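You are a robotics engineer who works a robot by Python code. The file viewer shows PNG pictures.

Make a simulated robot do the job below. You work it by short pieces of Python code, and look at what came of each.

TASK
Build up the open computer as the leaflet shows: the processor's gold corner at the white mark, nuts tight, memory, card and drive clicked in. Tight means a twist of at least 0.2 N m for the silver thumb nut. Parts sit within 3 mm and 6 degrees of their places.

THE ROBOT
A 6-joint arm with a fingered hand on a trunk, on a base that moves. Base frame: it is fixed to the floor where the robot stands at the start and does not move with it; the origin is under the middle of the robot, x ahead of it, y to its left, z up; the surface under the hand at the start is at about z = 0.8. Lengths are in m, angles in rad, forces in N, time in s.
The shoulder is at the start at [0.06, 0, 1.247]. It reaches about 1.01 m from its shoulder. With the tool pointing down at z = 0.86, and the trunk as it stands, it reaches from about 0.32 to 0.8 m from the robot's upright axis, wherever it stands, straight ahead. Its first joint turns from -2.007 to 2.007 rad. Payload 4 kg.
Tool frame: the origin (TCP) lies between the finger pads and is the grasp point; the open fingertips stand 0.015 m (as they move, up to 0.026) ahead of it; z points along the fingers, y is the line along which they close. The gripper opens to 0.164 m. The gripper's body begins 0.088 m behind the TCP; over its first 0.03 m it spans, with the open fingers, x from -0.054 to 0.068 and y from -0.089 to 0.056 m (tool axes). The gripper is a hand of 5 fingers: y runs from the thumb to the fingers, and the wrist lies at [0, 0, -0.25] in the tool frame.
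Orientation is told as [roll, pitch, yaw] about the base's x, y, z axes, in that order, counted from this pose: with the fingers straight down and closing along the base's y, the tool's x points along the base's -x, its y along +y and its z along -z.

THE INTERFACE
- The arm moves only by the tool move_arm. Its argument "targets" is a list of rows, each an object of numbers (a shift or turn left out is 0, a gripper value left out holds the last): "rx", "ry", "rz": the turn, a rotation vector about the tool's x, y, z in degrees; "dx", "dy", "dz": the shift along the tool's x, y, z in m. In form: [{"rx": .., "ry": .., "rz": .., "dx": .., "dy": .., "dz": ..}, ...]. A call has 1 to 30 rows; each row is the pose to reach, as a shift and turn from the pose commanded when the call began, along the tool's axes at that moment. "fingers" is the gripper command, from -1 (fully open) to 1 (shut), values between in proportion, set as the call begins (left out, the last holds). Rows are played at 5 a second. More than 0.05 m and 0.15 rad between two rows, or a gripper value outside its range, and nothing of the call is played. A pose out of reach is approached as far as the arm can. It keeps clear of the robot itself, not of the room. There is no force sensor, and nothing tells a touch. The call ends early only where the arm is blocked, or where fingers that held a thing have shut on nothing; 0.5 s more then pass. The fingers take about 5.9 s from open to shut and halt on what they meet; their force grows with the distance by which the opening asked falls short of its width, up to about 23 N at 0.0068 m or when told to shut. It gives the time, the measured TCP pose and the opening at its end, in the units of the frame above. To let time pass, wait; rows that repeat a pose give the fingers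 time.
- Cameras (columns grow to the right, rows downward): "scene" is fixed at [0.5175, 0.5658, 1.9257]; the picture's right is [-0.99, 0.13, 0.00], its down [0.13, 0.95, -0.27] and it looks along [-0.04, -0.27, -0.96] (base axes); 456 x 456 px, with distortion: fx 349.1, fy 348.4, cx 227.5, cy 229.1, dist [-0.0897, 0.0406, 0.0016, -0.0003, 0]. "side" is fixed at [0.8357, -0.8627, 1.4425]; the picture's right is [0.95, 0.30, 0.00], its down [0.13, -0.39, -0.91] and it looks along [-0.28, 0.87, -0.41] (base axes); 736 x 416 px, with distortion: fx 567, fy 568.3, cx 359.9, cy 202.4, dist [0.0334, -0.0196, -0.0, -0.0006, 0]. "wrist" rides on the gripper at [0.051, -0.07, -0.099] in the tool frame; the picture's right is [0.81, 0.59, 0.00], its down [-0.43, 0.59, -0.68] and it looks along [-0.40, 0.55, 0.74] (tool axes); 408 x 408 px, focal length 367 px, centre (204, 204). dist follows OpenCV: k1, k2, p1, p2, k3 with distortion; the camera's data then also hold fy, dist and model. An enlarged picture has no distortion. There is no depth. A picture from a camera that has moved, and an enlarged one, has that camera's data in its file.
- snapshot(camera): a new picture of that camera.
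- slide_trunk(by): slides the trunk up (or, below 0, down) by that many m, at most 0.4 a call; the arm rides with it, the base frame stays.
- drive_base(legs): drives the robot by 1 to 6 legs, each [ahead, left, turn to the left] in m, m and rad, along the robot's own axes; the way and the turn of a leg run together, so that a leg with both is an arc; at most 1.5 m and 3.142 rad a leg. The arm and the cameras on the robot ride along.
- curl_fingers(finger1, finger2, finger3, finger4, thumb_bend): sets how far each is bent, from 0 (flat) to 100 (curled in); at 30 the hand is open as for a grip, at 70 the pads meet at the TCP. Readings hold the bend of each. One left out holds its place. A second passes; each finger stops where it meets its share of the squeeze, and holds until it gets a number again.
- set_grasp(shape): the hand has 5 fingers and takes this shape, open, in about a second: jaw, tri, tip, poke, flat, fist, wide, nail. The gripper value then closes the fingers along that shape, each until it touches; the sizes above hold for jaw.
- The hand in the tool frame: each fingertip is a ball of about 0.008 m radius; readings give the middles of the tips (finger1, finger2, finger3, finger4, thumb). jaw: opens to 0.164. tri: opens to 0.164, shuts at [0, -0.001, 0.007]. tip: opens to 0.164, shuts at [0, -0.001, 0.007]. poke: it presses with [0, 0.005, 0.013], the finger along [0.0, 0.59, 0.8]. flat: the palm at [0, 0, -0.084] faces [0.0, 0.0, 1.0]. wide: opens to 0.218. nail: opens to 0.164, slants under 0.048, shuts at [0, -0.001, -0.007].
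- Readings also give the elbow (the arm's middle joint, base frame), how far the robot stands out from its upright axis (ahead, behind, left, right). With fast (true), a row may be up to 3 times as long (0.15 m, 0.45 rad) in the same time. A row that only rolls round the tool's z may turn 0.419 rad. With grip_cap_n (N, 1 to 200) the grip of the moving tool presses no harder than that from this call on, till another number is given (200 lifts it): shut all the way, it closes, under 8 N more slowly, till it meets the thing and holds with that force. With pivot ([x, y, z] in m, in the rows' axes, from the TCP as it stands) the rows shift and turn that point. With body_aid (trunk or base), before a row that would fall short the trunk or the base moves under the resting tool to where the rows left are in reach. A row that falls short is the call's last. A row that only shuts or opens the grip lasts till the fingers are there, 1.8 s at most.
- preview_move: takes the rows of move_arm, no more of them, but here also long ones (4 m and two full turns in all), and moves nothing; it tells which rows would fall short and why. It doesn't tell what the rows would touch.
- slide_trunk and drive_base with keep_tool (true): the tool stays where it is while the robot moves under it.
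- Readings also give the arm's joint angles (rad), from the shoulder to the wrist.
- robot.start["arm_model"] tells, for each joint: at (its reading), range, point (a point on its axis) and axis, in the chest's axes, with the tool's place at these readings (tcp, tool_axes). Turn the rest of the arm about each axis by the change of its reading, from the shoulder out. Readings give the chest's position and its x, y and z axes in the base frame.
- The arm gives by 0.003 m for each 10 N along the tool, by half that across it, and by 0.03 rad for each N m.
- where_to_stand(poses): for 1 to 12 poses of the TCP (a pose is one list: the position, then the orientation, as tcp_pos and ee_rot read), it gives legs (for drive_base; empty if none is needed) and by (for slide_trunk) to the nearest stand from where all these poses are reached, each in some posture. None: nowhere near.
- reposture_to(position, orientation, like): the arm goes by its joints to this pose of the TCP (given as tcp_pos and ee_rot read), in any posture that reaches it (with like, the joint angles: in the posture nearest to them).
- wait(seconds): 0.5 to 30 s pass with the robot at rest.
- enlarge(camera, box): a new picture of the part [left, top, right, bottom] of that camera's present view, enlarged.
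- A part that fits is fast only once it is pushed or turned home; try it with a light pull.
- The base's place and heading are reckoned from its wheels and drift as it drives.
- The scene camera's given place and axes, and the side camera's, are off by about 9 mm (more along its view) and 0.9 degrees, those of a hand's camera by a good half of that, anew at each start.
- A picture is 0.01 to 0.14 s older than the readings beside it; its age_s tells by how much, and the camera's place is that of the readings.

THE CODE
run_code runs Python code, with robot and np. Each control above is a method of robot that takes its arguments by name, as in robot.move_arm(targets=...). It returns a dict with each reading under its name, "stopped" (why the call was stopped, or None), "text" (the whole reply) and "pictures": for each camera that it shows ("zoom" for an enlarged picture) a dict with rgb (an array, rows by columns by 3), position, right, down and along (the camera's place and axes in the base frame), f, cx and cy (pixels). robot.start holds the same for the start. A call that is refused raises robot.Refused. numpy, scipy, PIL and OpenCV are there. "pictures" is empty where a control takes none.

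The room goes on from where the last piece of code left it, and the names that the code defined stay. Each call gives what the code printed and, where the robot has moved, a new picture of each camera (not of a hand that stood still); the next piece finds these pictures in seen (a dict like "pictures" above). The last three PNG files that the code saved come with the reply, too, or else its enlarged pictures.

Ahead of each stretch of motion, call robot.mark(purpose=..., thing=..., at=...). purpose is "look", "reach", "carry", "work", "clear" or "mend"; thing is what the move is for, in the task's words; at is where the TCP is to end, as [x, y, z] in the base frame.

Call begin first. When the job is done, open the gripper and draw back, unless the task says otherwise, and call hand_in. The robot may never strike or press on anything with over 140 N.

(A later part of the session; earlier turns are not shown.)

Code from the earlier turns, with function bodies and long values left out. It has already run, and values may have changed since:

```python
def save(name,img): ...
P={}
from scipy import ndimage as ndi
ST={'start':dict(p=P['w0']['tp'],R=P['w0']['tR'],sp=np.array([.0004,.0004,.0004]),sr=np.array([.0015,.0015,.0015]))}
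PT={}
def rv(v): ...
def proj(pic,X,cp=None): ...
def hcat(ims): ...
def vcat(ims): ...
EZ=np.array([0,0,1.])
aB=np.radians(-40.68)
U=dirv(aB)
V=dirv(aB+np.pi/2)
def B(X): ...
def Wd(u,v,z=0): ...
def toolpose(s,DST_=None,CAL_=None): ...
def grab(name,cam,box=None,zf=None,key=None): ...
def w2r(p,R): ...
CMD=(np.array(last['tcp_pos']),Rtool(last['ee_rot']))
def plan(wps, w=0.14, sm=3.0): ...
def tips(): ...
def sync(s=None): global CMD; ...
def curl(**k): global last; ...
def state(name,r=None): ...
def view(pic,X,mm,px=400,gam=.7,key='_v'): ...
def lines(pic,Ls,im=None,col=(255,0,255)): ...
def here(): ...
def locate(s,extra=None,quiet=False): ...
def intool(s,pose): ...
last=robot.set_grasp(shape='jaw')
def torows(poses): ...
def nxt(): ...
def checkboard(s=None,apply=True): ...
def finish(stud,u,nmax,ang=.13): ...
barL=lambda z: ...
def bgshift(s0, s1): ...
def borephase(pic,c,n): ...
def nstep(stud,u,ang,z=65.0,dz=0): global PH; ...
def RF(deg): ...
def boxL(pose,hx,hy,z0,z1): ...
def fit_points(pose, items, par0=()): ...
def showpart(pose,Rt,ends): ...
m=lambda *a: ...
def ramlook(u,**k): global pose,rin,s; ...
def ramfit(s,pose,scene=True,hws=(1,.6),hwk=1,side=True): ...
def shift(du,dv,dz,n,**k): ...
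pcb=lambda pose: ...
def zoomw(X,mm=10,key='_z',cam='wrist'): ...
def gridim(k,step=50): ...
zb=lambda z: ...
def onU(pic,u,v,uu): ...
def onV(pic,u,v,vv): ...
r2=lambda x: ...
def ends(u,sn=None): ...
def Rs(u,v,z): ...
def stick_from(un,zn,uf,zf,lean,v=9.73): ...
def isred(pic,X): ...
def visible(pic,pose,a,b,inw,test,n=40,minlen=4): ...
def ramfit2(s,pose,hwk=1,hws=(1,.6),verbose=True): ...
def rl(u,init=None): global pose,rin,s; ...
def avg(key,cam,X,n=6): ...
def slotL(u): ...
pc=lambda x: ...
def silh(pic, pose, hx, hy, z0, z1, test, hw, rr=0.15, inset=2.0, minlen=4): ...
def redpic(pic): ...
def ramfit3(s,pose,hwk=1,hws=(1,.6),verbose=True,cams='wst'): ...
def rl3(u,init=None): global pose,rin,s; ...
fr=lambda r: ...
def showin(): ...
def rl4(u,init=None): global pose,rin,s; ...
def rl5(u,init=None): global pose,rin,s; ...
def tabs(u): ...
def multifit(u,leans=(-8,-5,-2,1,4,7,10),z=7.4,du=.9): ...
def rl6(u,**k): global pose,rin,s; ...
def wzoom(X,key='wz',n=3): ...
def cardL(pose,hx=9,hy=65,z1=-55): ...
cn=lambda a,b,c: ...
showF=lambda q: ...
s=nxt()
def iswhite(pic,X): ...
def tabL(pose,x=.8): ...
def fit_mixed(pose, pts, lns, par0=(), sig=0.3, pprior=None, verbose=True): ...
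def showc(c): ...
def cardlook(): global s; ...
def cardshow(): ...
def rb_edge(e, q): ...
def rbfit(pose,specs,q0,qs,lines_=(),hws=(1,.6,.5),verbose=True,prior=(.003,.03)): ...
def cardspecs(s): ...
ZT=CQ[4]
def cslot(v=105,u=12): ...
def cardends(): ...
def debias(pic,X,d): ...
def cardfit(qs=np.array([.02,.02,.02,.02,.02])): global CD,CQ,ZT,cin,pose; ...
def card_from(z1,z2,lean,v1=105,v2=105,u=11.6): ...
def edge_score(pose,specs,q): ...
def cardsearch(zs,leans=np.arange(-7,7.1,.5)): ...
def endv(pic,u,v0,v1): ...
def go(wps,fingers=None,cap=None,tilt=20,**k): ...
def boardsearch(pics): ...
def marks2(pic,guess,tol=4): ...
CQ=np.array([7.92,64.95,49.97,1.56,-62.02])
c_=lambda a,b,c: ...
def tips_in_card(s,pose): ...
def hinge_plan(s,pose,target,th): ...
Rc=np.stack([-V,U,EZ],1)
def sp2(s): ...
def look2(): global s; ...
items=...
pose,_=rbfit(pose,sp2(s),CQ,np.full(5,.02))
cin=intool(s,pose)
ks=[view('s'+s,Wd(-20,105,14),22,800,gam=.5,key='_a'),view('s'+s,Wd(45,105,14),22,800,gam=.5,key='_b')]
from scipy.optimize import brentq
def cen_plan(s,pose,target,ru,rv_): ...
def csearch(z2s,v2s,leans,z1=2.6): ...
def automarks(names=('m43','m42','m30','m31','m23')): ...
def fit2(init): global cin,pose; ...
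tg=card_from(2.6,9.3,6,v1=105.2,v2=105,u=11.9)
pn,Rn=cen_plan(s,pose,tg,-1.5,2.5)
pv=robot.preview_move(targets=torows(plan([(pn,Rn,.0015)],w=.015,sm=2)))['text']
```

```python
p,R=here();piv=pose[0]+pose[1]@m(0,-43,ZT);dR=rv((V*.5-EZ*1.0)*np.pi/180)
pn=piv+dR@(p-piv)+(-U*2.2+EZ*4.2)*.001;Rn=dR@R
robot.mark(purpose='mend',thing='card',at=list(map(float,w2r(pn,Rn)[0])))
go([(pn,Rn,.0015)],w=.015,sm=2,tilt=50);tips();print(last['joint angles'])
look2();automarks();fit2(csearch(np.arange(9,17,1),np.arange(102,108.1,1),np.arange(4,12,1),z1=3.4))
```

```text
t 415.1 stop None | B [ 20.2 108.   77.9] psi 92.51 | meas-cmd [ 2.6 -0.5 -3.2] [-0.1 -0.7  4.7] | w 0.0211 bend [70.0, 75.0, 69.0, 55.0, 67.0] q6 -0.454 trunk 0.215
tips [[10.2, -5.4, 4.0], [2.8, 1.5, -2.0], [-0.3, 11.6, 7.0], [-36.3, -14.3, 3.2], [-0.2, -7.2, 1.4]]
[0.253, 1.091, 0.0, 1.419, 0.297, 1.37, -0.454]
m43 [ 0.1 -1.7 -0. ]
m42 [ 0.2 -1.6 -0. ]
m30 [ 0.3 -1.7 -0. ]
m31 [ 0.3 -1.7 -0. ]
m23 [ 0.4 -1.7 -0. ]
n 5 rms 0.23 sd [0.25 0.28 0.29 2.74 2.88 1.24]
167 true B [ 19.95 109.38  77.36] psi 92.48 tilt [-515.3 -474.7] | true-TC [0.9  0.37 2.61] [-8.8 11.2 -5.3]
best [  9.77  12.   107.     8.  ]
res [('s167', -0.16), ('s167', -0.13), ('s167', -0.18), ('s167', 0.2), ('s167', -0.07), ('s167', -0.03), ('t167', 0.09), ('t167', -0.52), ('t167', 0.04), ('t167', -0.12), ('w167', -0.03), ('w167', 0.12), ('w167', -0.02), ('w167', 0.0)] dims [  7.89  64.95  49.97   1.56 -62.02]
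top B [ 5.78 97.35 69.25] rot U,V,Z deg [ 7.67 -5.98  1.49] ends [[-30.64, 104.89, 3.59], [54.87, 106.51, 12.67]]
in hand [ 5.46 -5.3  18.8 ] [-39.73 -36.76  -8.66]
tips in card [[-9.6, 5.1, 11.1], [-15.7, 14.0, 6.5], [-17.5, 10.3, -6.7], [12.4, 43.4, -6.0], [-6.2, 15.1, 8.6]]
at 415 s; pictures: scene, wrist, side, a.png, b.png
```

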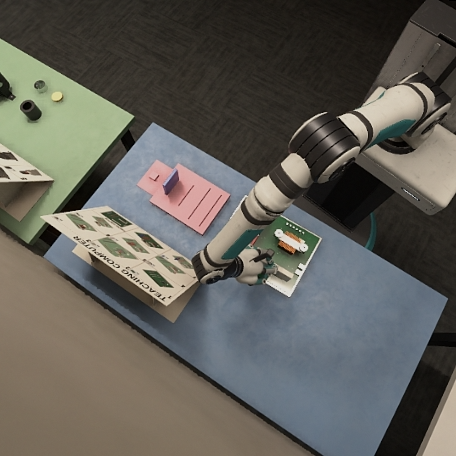

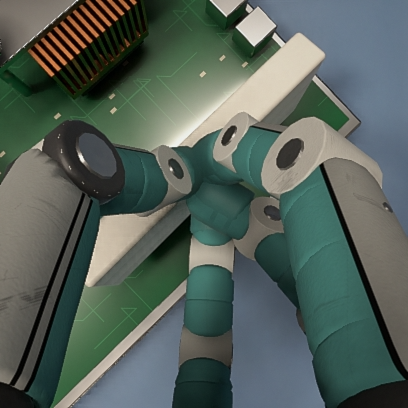

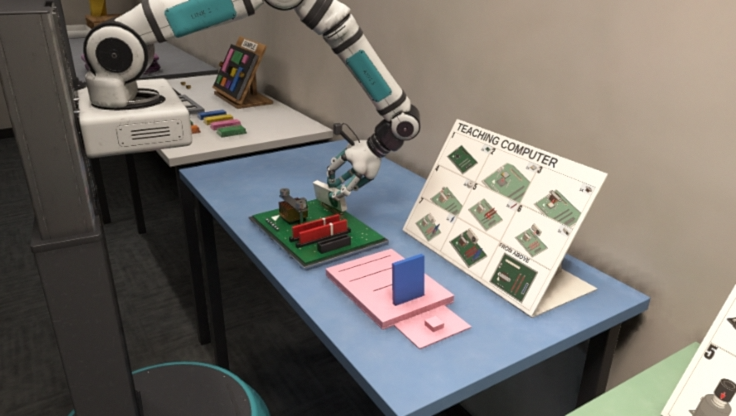

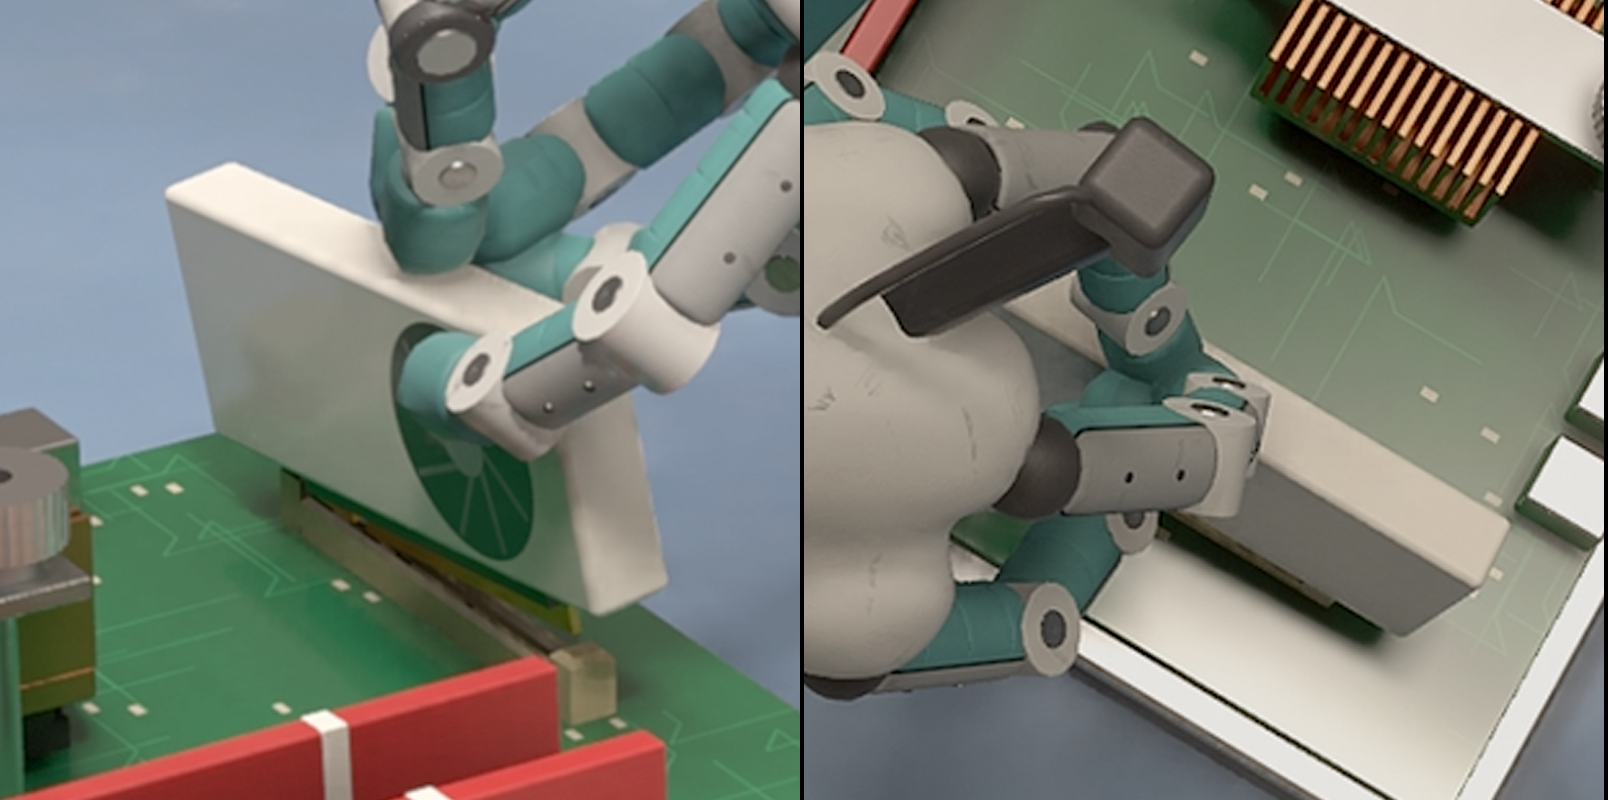

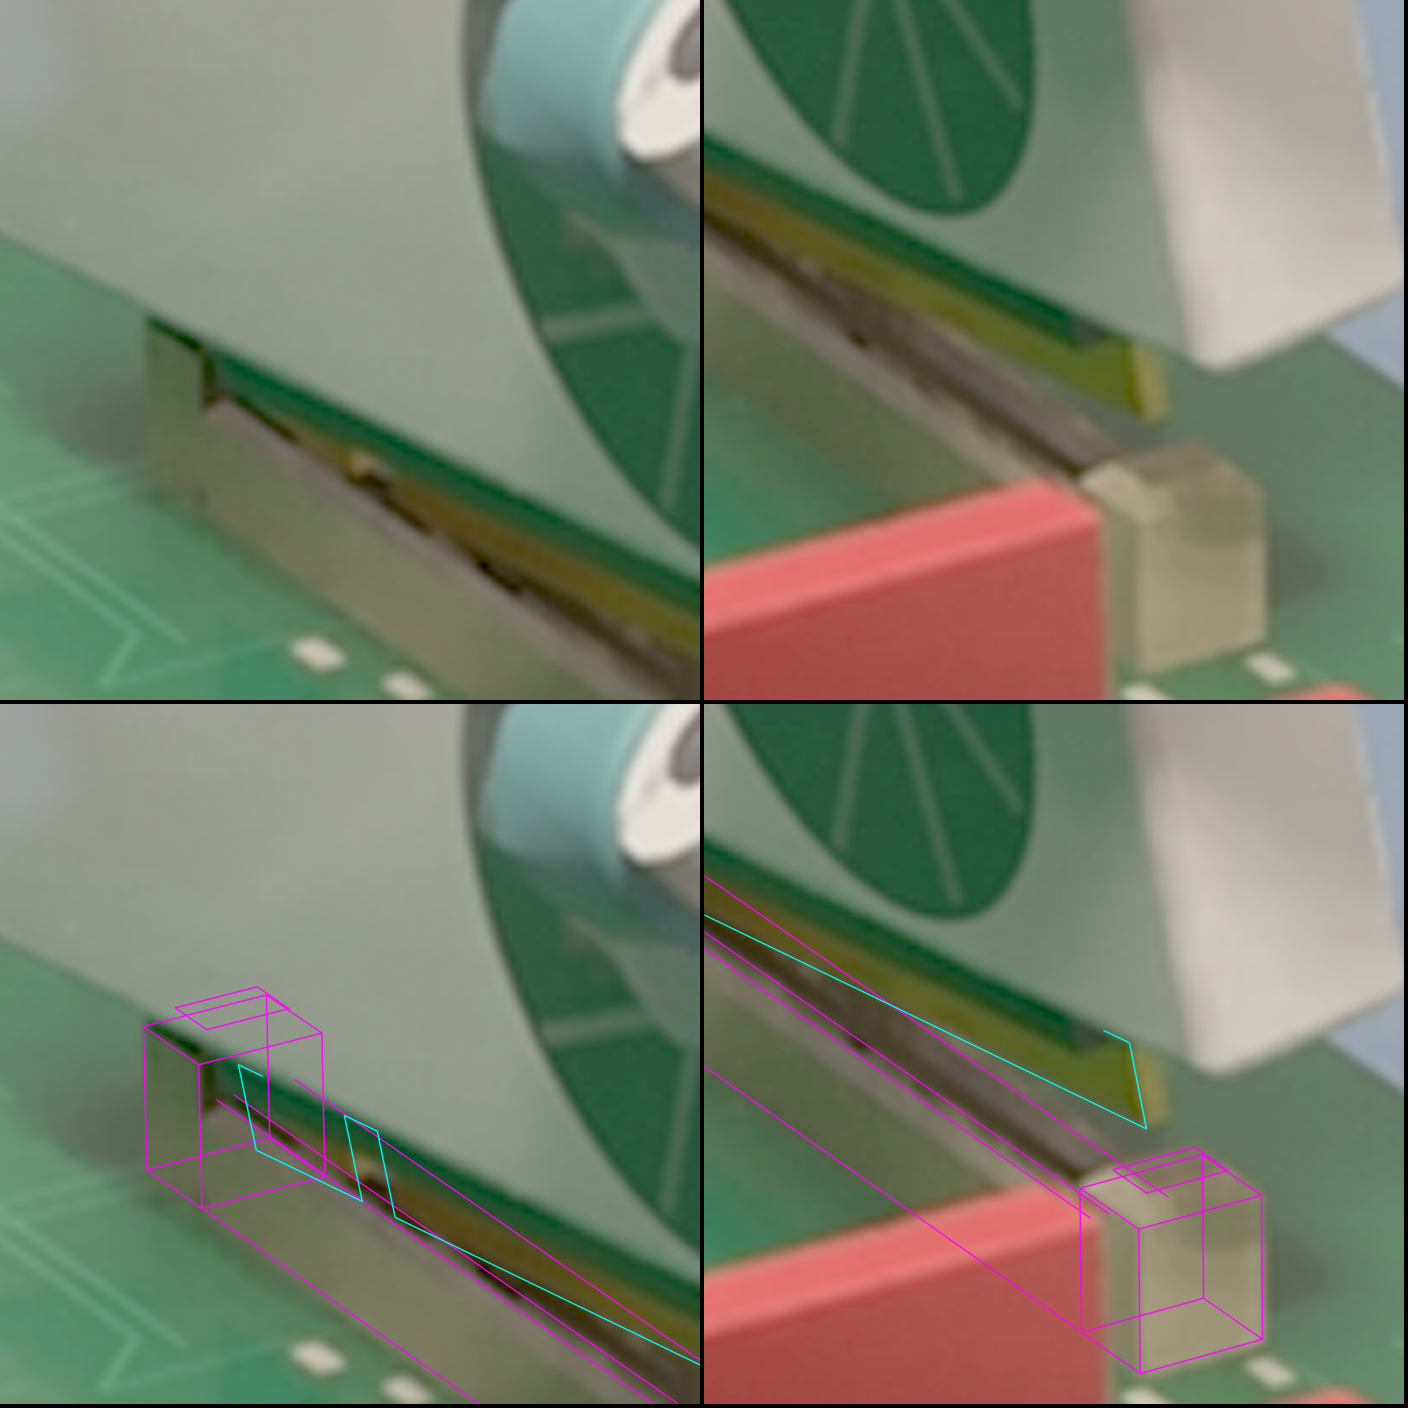

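```python
tg=card_from(3.6,9.0,3.5,v1=105.0,v2=104.6,u=12.2);pn,Rn=cen_plan(s,pose,tg,0,.8);pn=pn-EZ*.0005
pv=robot.preview_move(targets=torows(plan([(pn,Rn,.0015)],w=.015,sm=2)))['text'];assert 'every row is in reach' in pv,pv
robot.mark(purpose='mend',thing='card',at=list(map(float,w2r(pn,Rn)[0])))
curl(finger4=53.3)
go([(pn,Rn,.0015)],w=.015,sm=2,tilt=50);tips();print(last['joint angles'])
look2();automarks();fit2(csearch(np.arange(6,15,1),np.arange(102,108.1,1),np.arange(0,10,1),z1=3.6))
```

```text
hand [ 22.9 112.7  75. ] shift [ 3.   3.3 -2.3] yaw -1.5
t 416.4 stop None | B [ 20.4 108.1  78.2] psi 92.85 | meas-cmd [ 0.4 -1.3  0.8] [  2.2 -10.3  13. ] | w 0.0 bend [70.0, 75.0, 69.0, 52.0, 67.0] q6 -0.452 trunk 0.215
tips [[10.2, -5.4, 4.0], [2.5, 2.2, -3.2], [-1.1, 9.4, 6.8], [-42.7, -15.0, 6.7], [0.3, -7.7, 3.4]]
t 418.1 stop None | B [ 23.6 111.8  77.3] psi 91.69 | meas-cmd [ 0.7 -0.9  2.8] [-9.3 -6.2  7.3] | w 0.0 bend [70.0, 75.0, 69.0, 53.0, 67.0] q6 -0.447 trunk 0.215
tips [[10.2, -5.4, 4.0], [3.1, 0.7, -3.3], [-1.1, 9.4, 6.8], [-41.0, -14.5, 6.7], [0.3, -7.7, 3.4]]
[0.265, 1.108, 0.0, 1.393, 0.305, 1.388, -0.447]
m43 [-0.1 -0.9 -0. ]
m42 [-0.1 -0.9 -0. ]
m30 [ 0.1 -0.9 -0. ]
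m31 [ 0.1 -0.9 -0. ]
m23 [ 0.2 -1.1 -0. ]
n 5 rms 0.25 sd [0.25 0.29 0.3  2.79 2.85 1.29]
168 true B [ 23.47 112.38  76.59] psi 91.71 tilt [-530.1 -470.9] | true-TC [1.43 0.04 4.6 ] [-17.5   5.5   1.9]
best [  9.54  10.   107.     7.  ]
res [('s168', -0.12), ('s168', -0.19), ('s168', -0.15), ('s168', 0.1), ('s168', -0.04), ('s168', -0.1), ('t168', 0.2), ('t168', -0.52), ('t168', 0.03), ('t168', -0.11), ('w168', -0.06), ('w168', 0.12), ('w168', -0.01), ('w168', 0.01)] dims [  7.89  64.95  49.97   1.56 -62.02]
top B [ 7.61 98.61 68.72] rot U,V,Z deg [ 6.39 -4.25  1.41] ends [[-30.76, 104.69, 4.02], [54.98, 106.44, 10.5]]
in hand [ 6.12 -6.9  20.45] [-38.62 -35.81  -9.78]
tips in card [[-11.3, 6.4, 11.0], [-17.5, 16.1, 8.2], [-17.4, 13.1, -5.5], [14.7, 46.4, -9.7], [-6.4, 14.8, 8.0]]
at 418 s; pictures: scene, wrist, side, a.png, b.png
```

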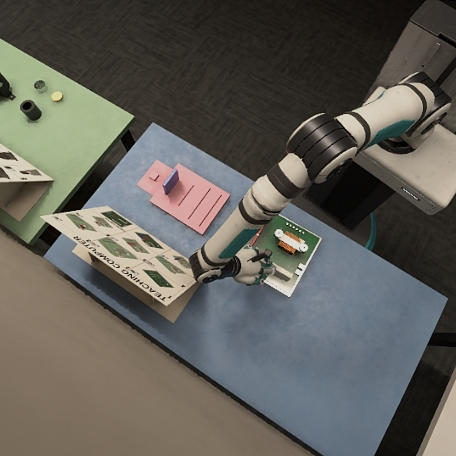

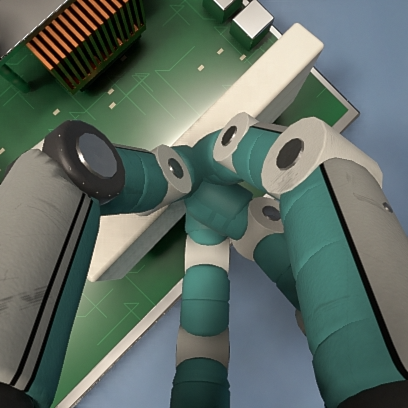

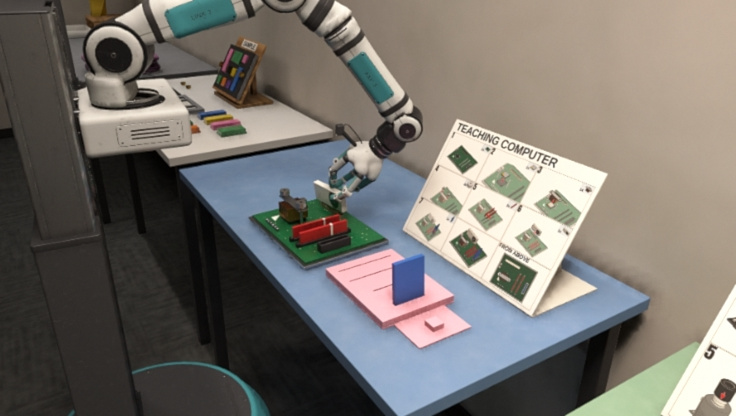

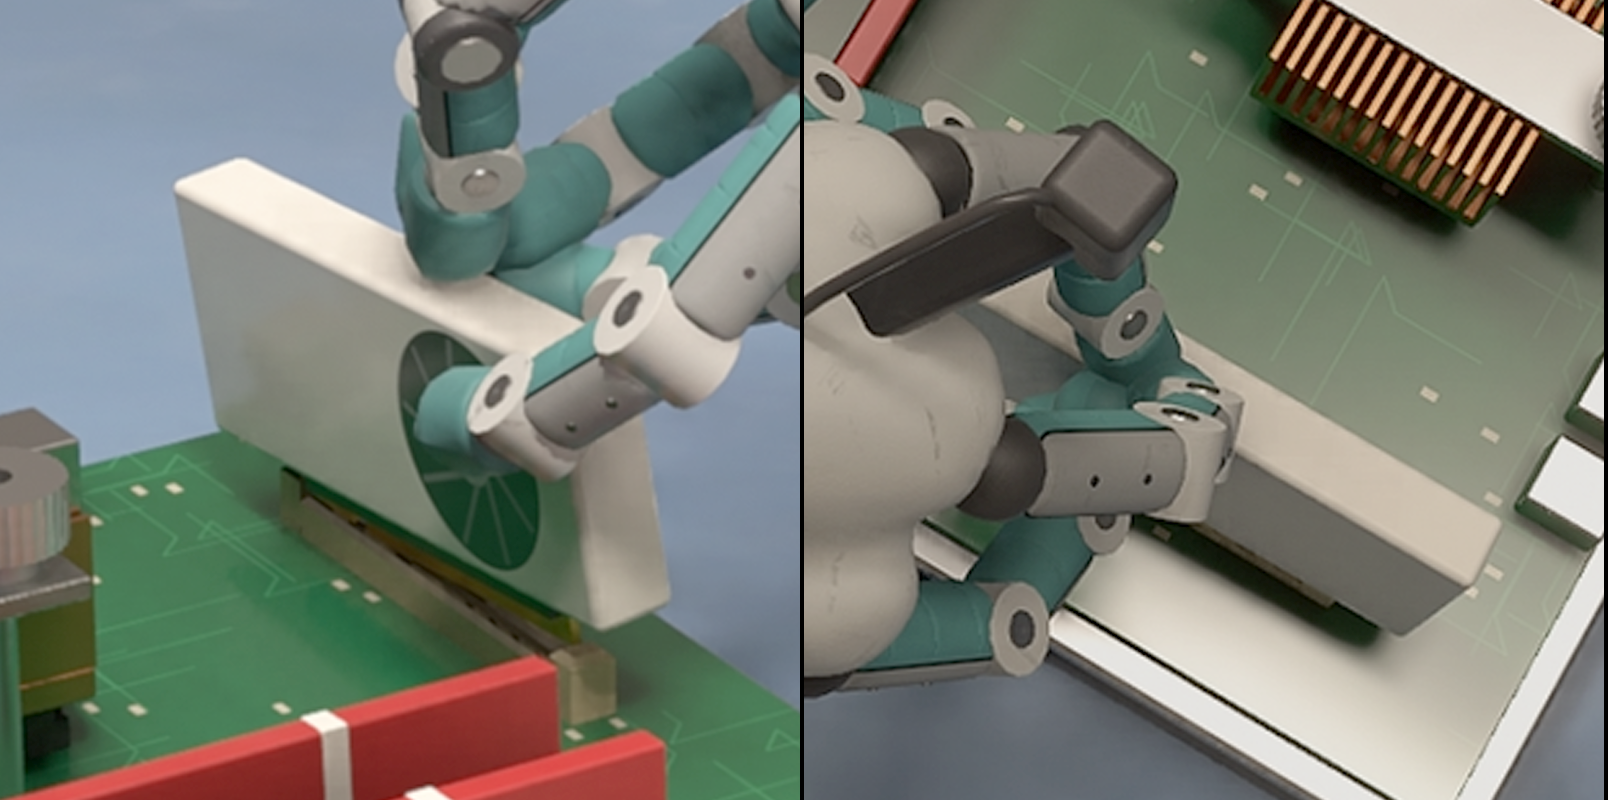

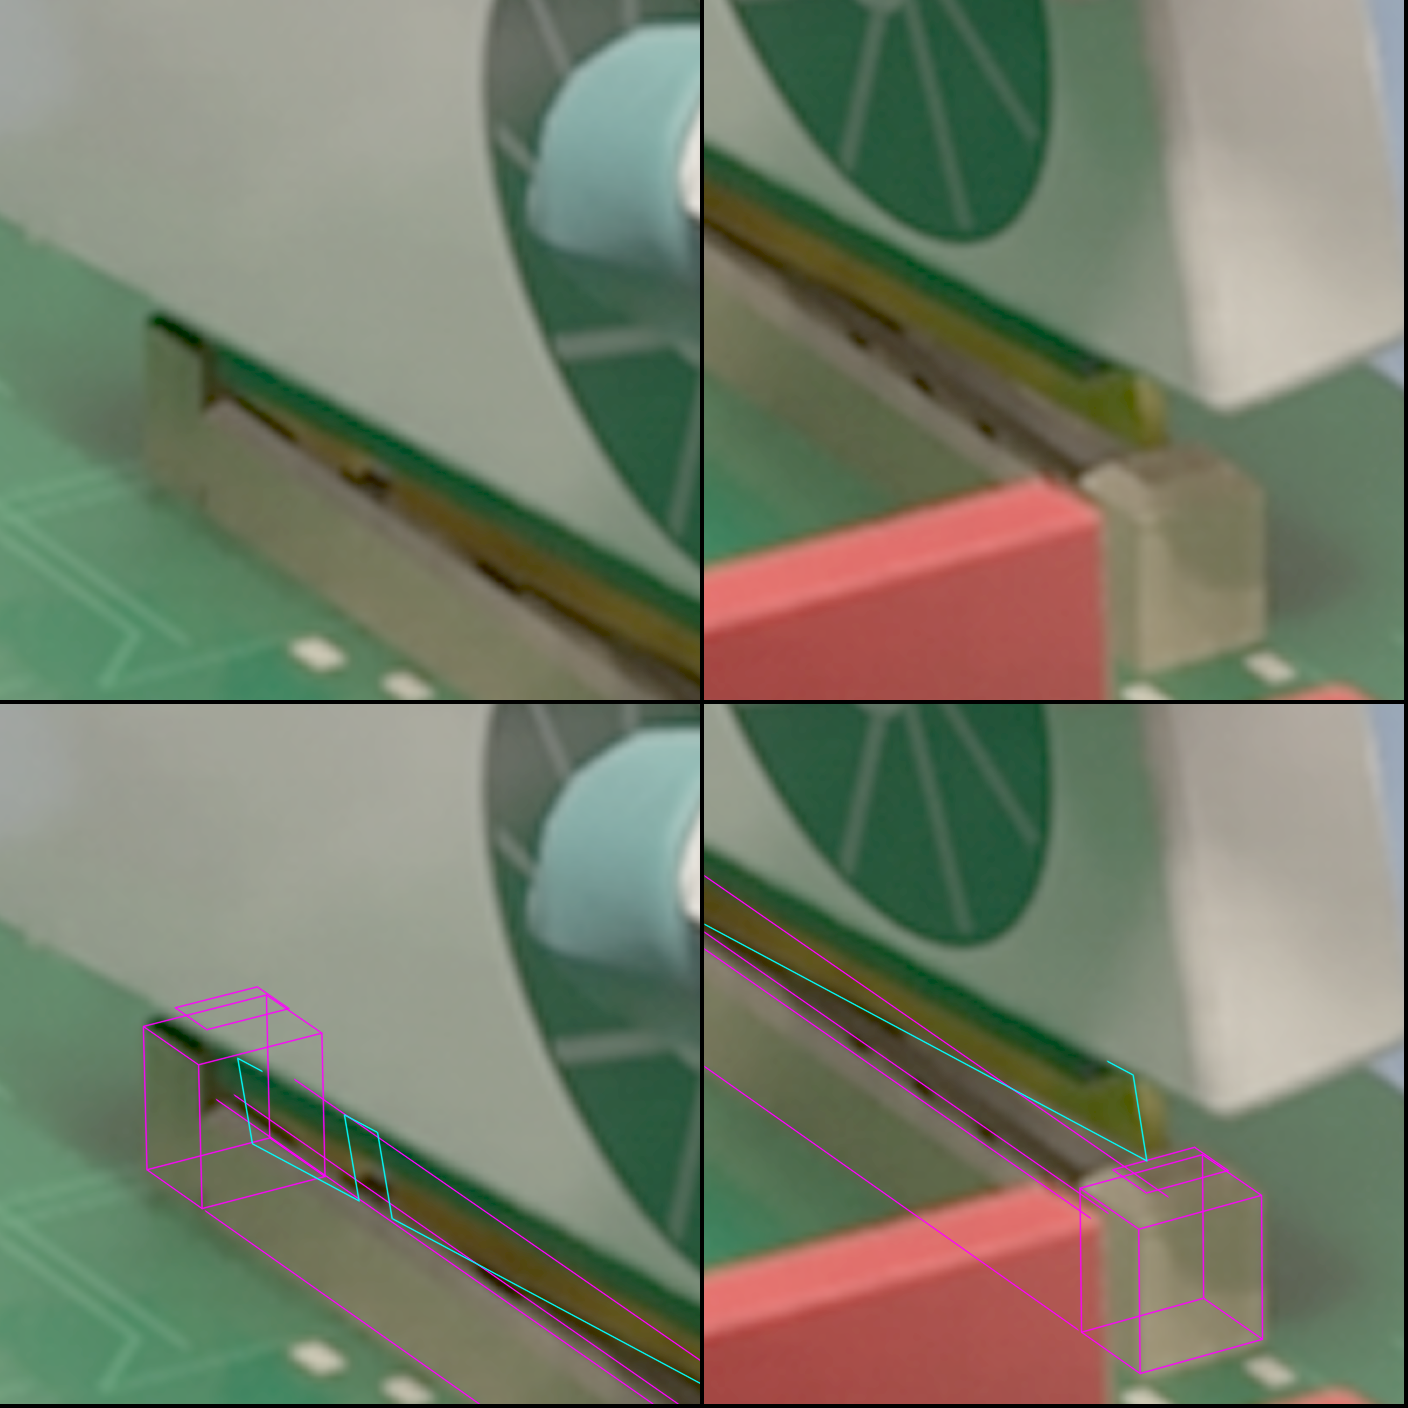

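```python
def ftip(i,b):
    d=np.array([[.951,-.309],[.588,.809],[-.588,.809],[-.951,-.309],[0,-1]])[i];r=90-(b-30)*82/40;return np.r_[d*r,7]*.001
p,R=toolpose(s)
for i,b in[(1,66),(2,66),(2,64),(3,53.3),(3,52)]: print(i,b,np.round(pose[1].T@(p+R@ftip(i,b)-pose[0])*1000,1))
robot.mark(purpose='mend',thing='card',at=list(map(float,CMD[0])))
curl(finger2=66,finger3=64.5)
look2();automarks();fit2(csearch(np.arange(6,13,1),np.arange(102,108.1,1),np.arange(0,10,1),z1=4.1))
```

```text
1 66 [-23.8   4.2  -2.8]
2 66 [-17.3  19.6 -12. ]
2 64 [-19.   21.4 -15.3]
3 53.3 [ 13.5  45.5 -10.4]
3 52 [ 15.   47.6 -11.1]
t 419.4 stop None | B [ 24.1 112.8  74.8] psi 91.69 | meas-cmd [ 0.6  0.4 -1.8] [17.2 -2.8  1.9] | w 0.0 bend [73.0, 64.0, 59.0, 53.0, 78.0] q6 -0.459 trunk 0.215
tips [[7.7, 4.4, 0.3], [9.5, 16.8, 8.4], [-19.0, 23.8, 9.2], [-41.1, -14.0, 5.9], [-0.1, 0.9, -2.2]]
m43 [-0.3 -0.8 -0. ]
m42 [-0.2 -0.8 -0. ]
m30 [-0.2 -0.8 -0. ]
m31 [-0.2 -0.9 -0. ]
m23 [-0.1 -1.  -0. ]
n 5 rms 0.26 sd [0.24 0.29 0.3  2.83 2.86 1.29]
169 true B [ 24.23 113.45  74.44] psi 91.75 tilt [-527.5 -459.5] | true-TC [2.17 1.12 2.45] [0.4 3.5 4.4]
best [  4.14   6.   104.     0.  ]
res [('s169', -0.56), ('s169', 0.23), ('s169', -0.68), ('s169', -0.15), ('s169', 0.37), ('s169', -0.17), ('t169', -0.0), ('t169', -0.13), ('t169', 0.49), ('t169', -0.3), ('w169', 0.04), ('w169', -0.05), ('w169', -0.11), ('w169', -0.08)] dims [  7.9   64.95  49.97   1.56 -62.02]
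top B [ 11.78 105.02  66.45] rot U,V,Z deg [ 0.17 -0.73 -1.05] ends [[-30.42, 105.99, 3.89], [55.56, 104.41, 4.98]]
in hand [ 4.71 -2.62 16.15] [-31.91 -31.84  -6.28]
tips in card [[-14.2, 5.5, 8.9], [-21.3, -0.9, -2.5], [-19.8, 22.5, -20.2], [16.0, 44.8, -8.3], [-10.5, 13.6, 8.8]]
at 419 s; pictures: scene, wrist, side, a.png, b.png
```

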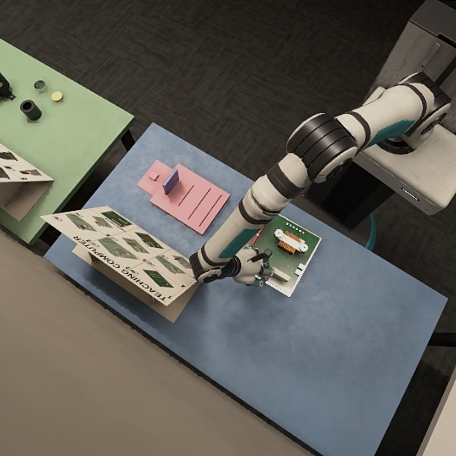

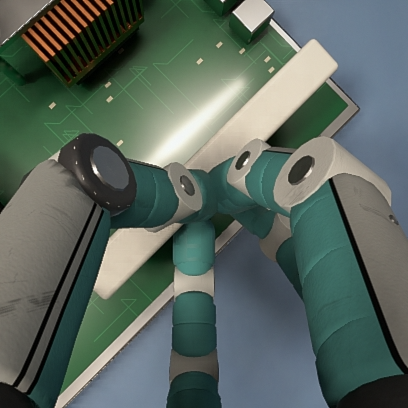

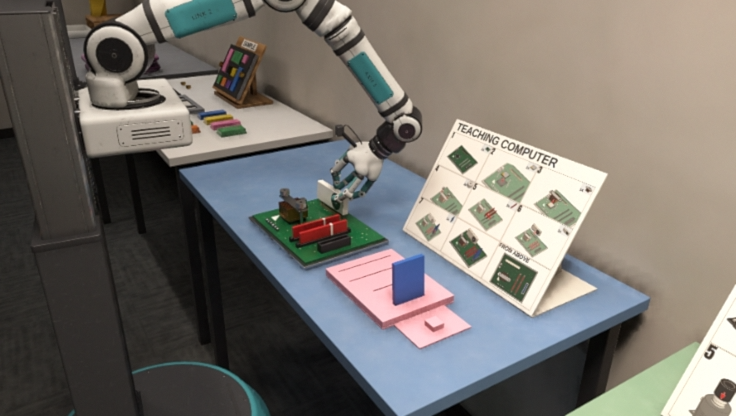

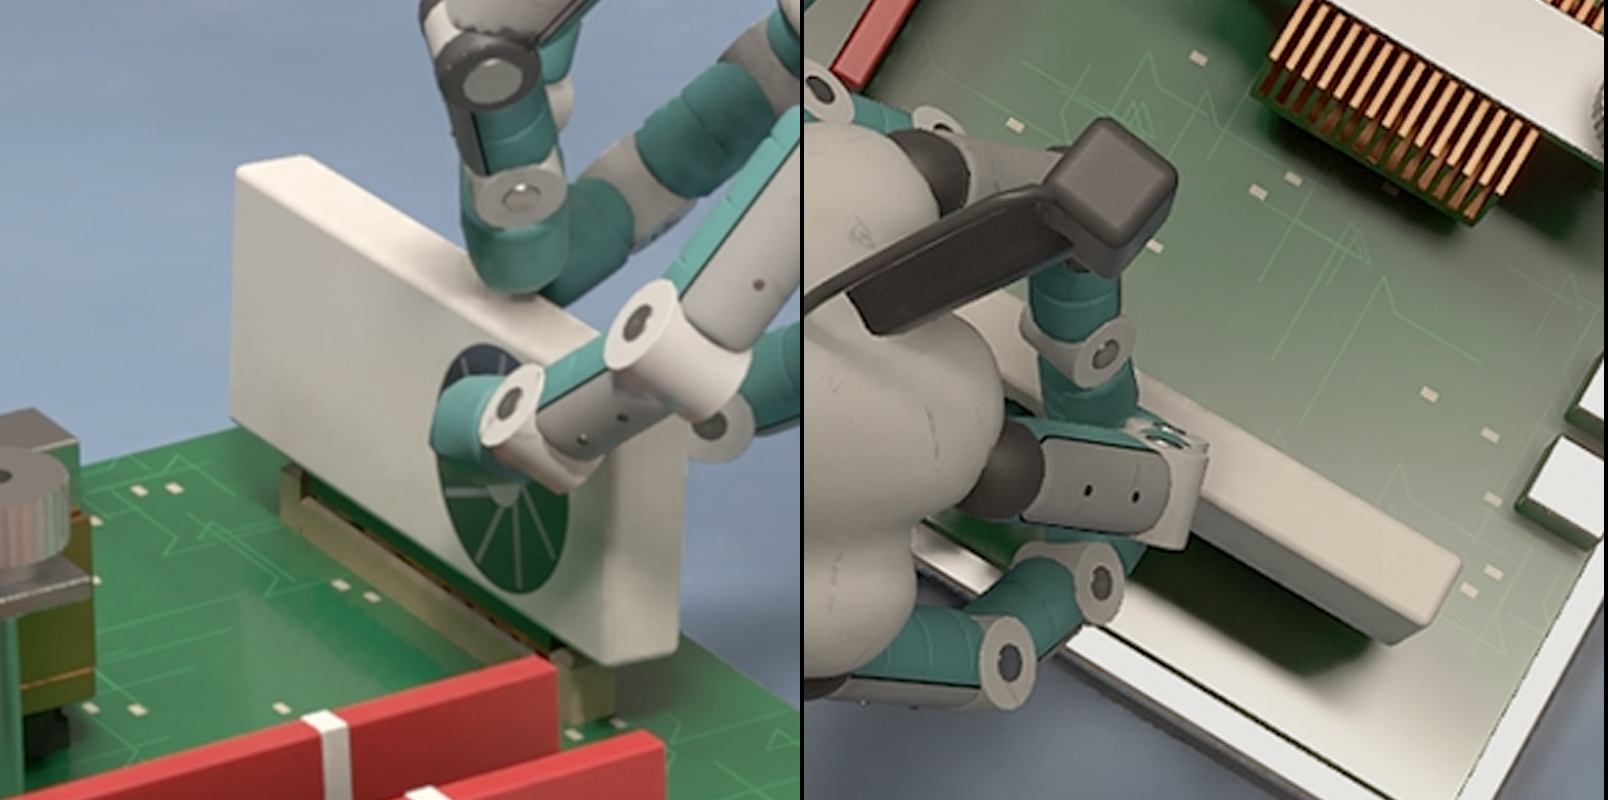

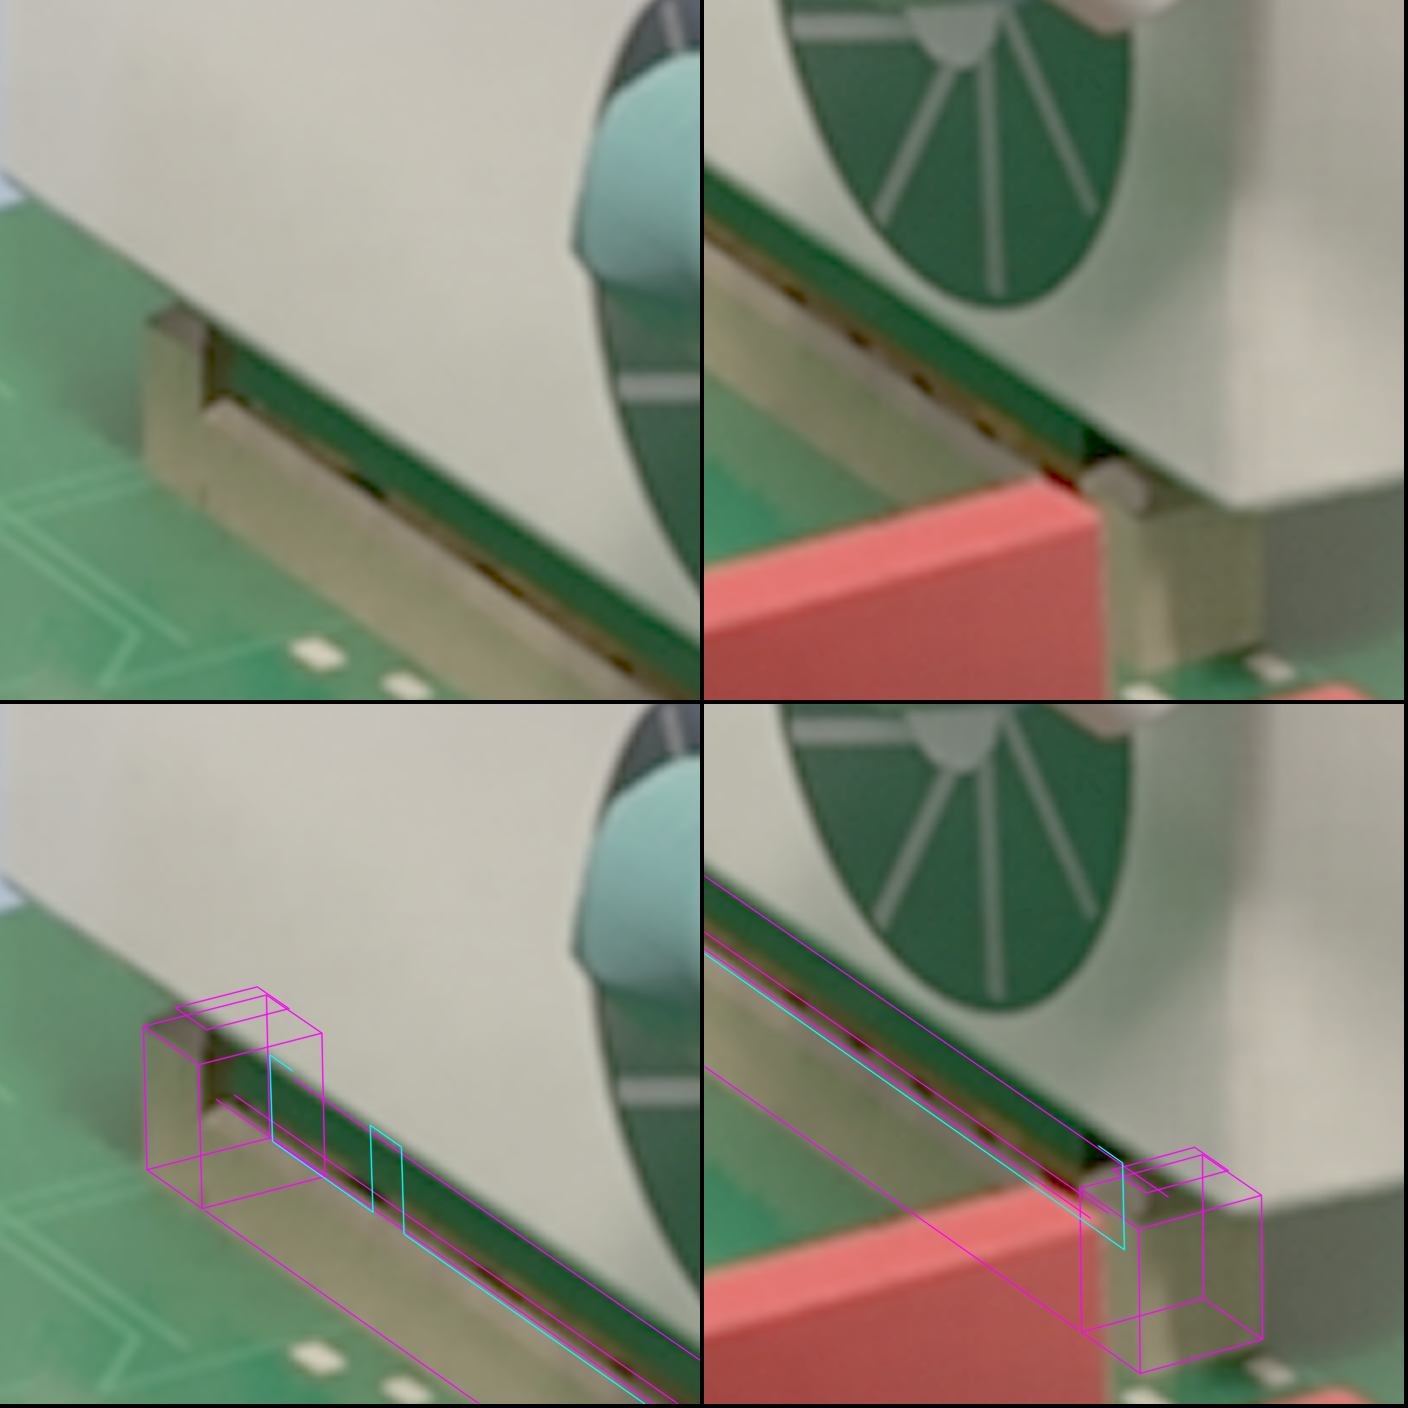

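```python
c=[(edge_score(card_from(z1,z2,l,u=11.8),sp2(s),CQ),z1,z2,l) for z1 in np.arange(2,6.1,.5) for z2 in np.arange(2,7.1,.5) for l in np.arange(-9,1,.5)];b=max(c);print(b)
fit2(card_from(*b[1:],u=11.8));checkboard(s,apply=False);save('a.png',P['w'+s]['rgb'])
```

```text
(np.float64(10.280643225051595), np.float64(2.5), np.float64(4.0), np.float64(-3.5))
res [('s169', -0.13), ('s169', -0.23), ('s169', -0.2), ('s169', -0.1), ('s169', 0.06), ('s169', -0.19), ('t169', 0.15), ('t169', -0.56), ('t169', -0.01), ('t169', -0.05), ('w169', 0.03), ('w169', 0.11), ('w169', 0.09), ('w169', 0.05)] dims [  7.93  64.95  49.97   1.56 -62.02]
top B [ 11.22 109.02  65.32] rot U,V,Z deg [-3.98 -0.87  0.36] ends [[-30.82, 104.43, 2.82], [55.16, 105.01, 4.1]]
in hand [ 5.7   1.38 15.42] [-27.51 -32.51  -6.42]
tips in card [[-9.3, 6.4, 10.7], [-17.4, 0.2, -0.2], [-16.6, 23.5, -18.0], [20.6, 44.9, -8.7], [-5.4, 14.4, 10.4]]
['tb', 'sb'] 35 shift U,V mm, turn mrad [-0.   -0.03  0.15] inl 0.99
board since start [-2.38 -8.78] 1.85
at 419 s; pictures: b.png, a.png
```

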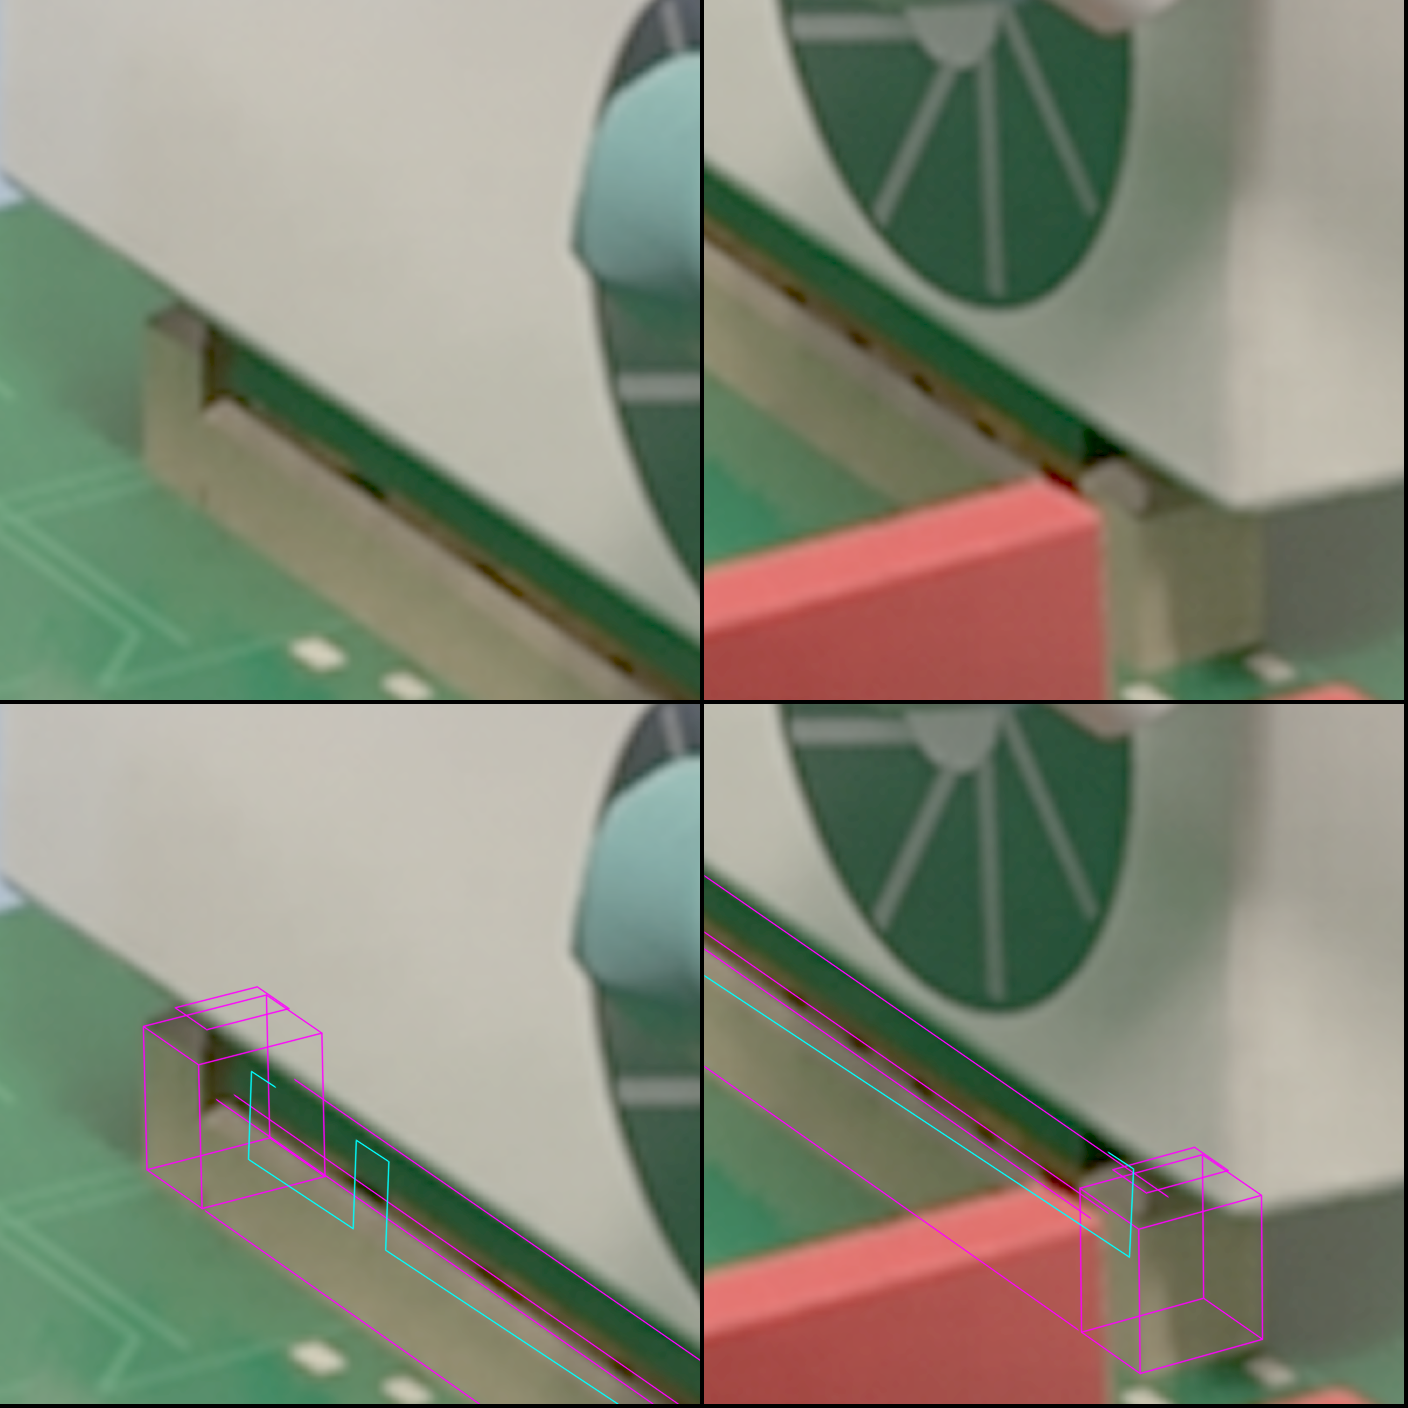

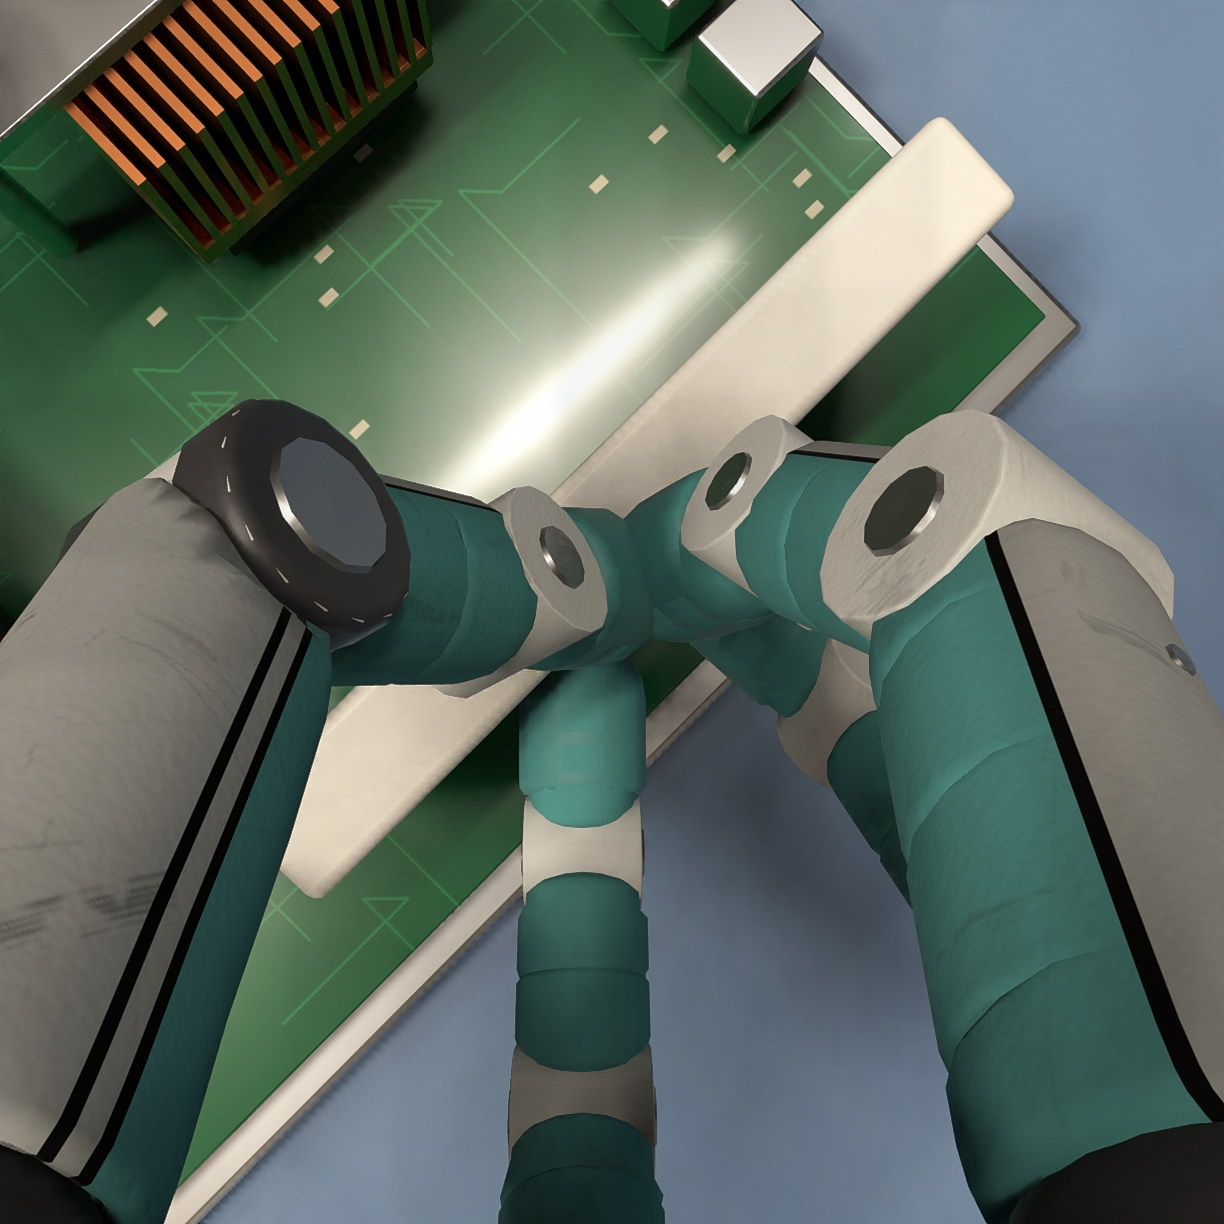

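```python
p,R=here();pn=p+(-EZ*4.5-V*1.5+U*.3)*.001;Rn=R
pv=robot.preview_move(targets=torows(plan([(pn,Rn,.0015)],w=.015,sm=2)))['text'];assert 'every row is in reach' in pv,pv
robot.mark(purpose='mend',thing='card',at=list(map(float,w2r(pn,Rn)[0])))
go([(pn,Rn,.0015)],w=.015,sm=2,tilt=50);tips();print(last['joint angles'])
def csearch2():
    c=[(edge_score(card_from(z1,z2,l,u=11.8),sp2(s),CQ),z1,z2,l) for z1 in np.arange(2,5.1,.5) for z2 in np.arange(2,5.1,.5) for l in np.arange(-8,8,.5)];b=max(c);print(np.round(b,2));return card_from(*b[1:],u=11.8)
look2();automarks();fit2(csearch2())
```

```text
t 420.5 stop None | B [ 24.3 113.2  72.9] psi 91.73 | meas-cmd [-0.2  1.3  3. ] [ 2.2 -0.6  0.1] | w 0.0 bend [73.0, 64.0, 59.0, 53.0, 83.0] q6 -0.461 trunk 0.215
tips [[7.8, 6.7, 0.8], [10.1, 18.3, 8.6], [-19.0, 23.8, 9.2], [-41.1, -14.0, 5.9], [-0.1, 0.9, -2.2]]
[0.265, 1.107, 0.0, 1.4, 0.307, 1.368, -0.461]
m43 [-0.4 -0.2 -0. ]
m42 [-0.5 -0.2 -0. ]
m30 [-0.6 -0.2 -0. ]
m31 [-0.6 -0.3 -0. ]
m23 [-0.6 -0.3 -0. ]
n 5 rms 0.23 sd [0.24 0.28 0.3  2.7  2.88 1.27]
170 true B [ 24.93 113.59  73.25] psi 91.79 tilt [-527.2 -458.1] | true-TC [2.55 2.77 5.76] [2.9 3.6 5.1]
[10.64  2.    2.   -4.5 ]
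res [('s170', -0.19), ('s170', -0.18), ('s170', -0.22), ('s170', -0.09), ('s170', 0.04), ('s170', -0.15), ('t170', 0.02), ('t170', -0.57), ('t170', 0.02), ('t170', -0.07), ('w170', 0.05), ('w170', 0.13), ('w170', 0.08), ('w170', 0.04)] dims [  7.93  64.95  49.97   1.56 -62.02]
top B [ 12.03 109.88  64.06] rot U,V,Z deg [-4.85 -0.05  0.15] ends [[-30.91, 104.53, 2.23], [55.09, 104.75, 2.3]]
in hand [ 5.76  2.01 15.08] [-26.51 -31.68  -6.12]
tips in card [[-10.3, 5.7, 9.6], [-18.0, -0.7, -0.4], [-16.3, 23.6, -17.3], [21.0, 45.0, -8.5], [-4.5, 14.1, 10.7]]
at 421 s; pictures: scene, wrist, side, a.png, b.png
```

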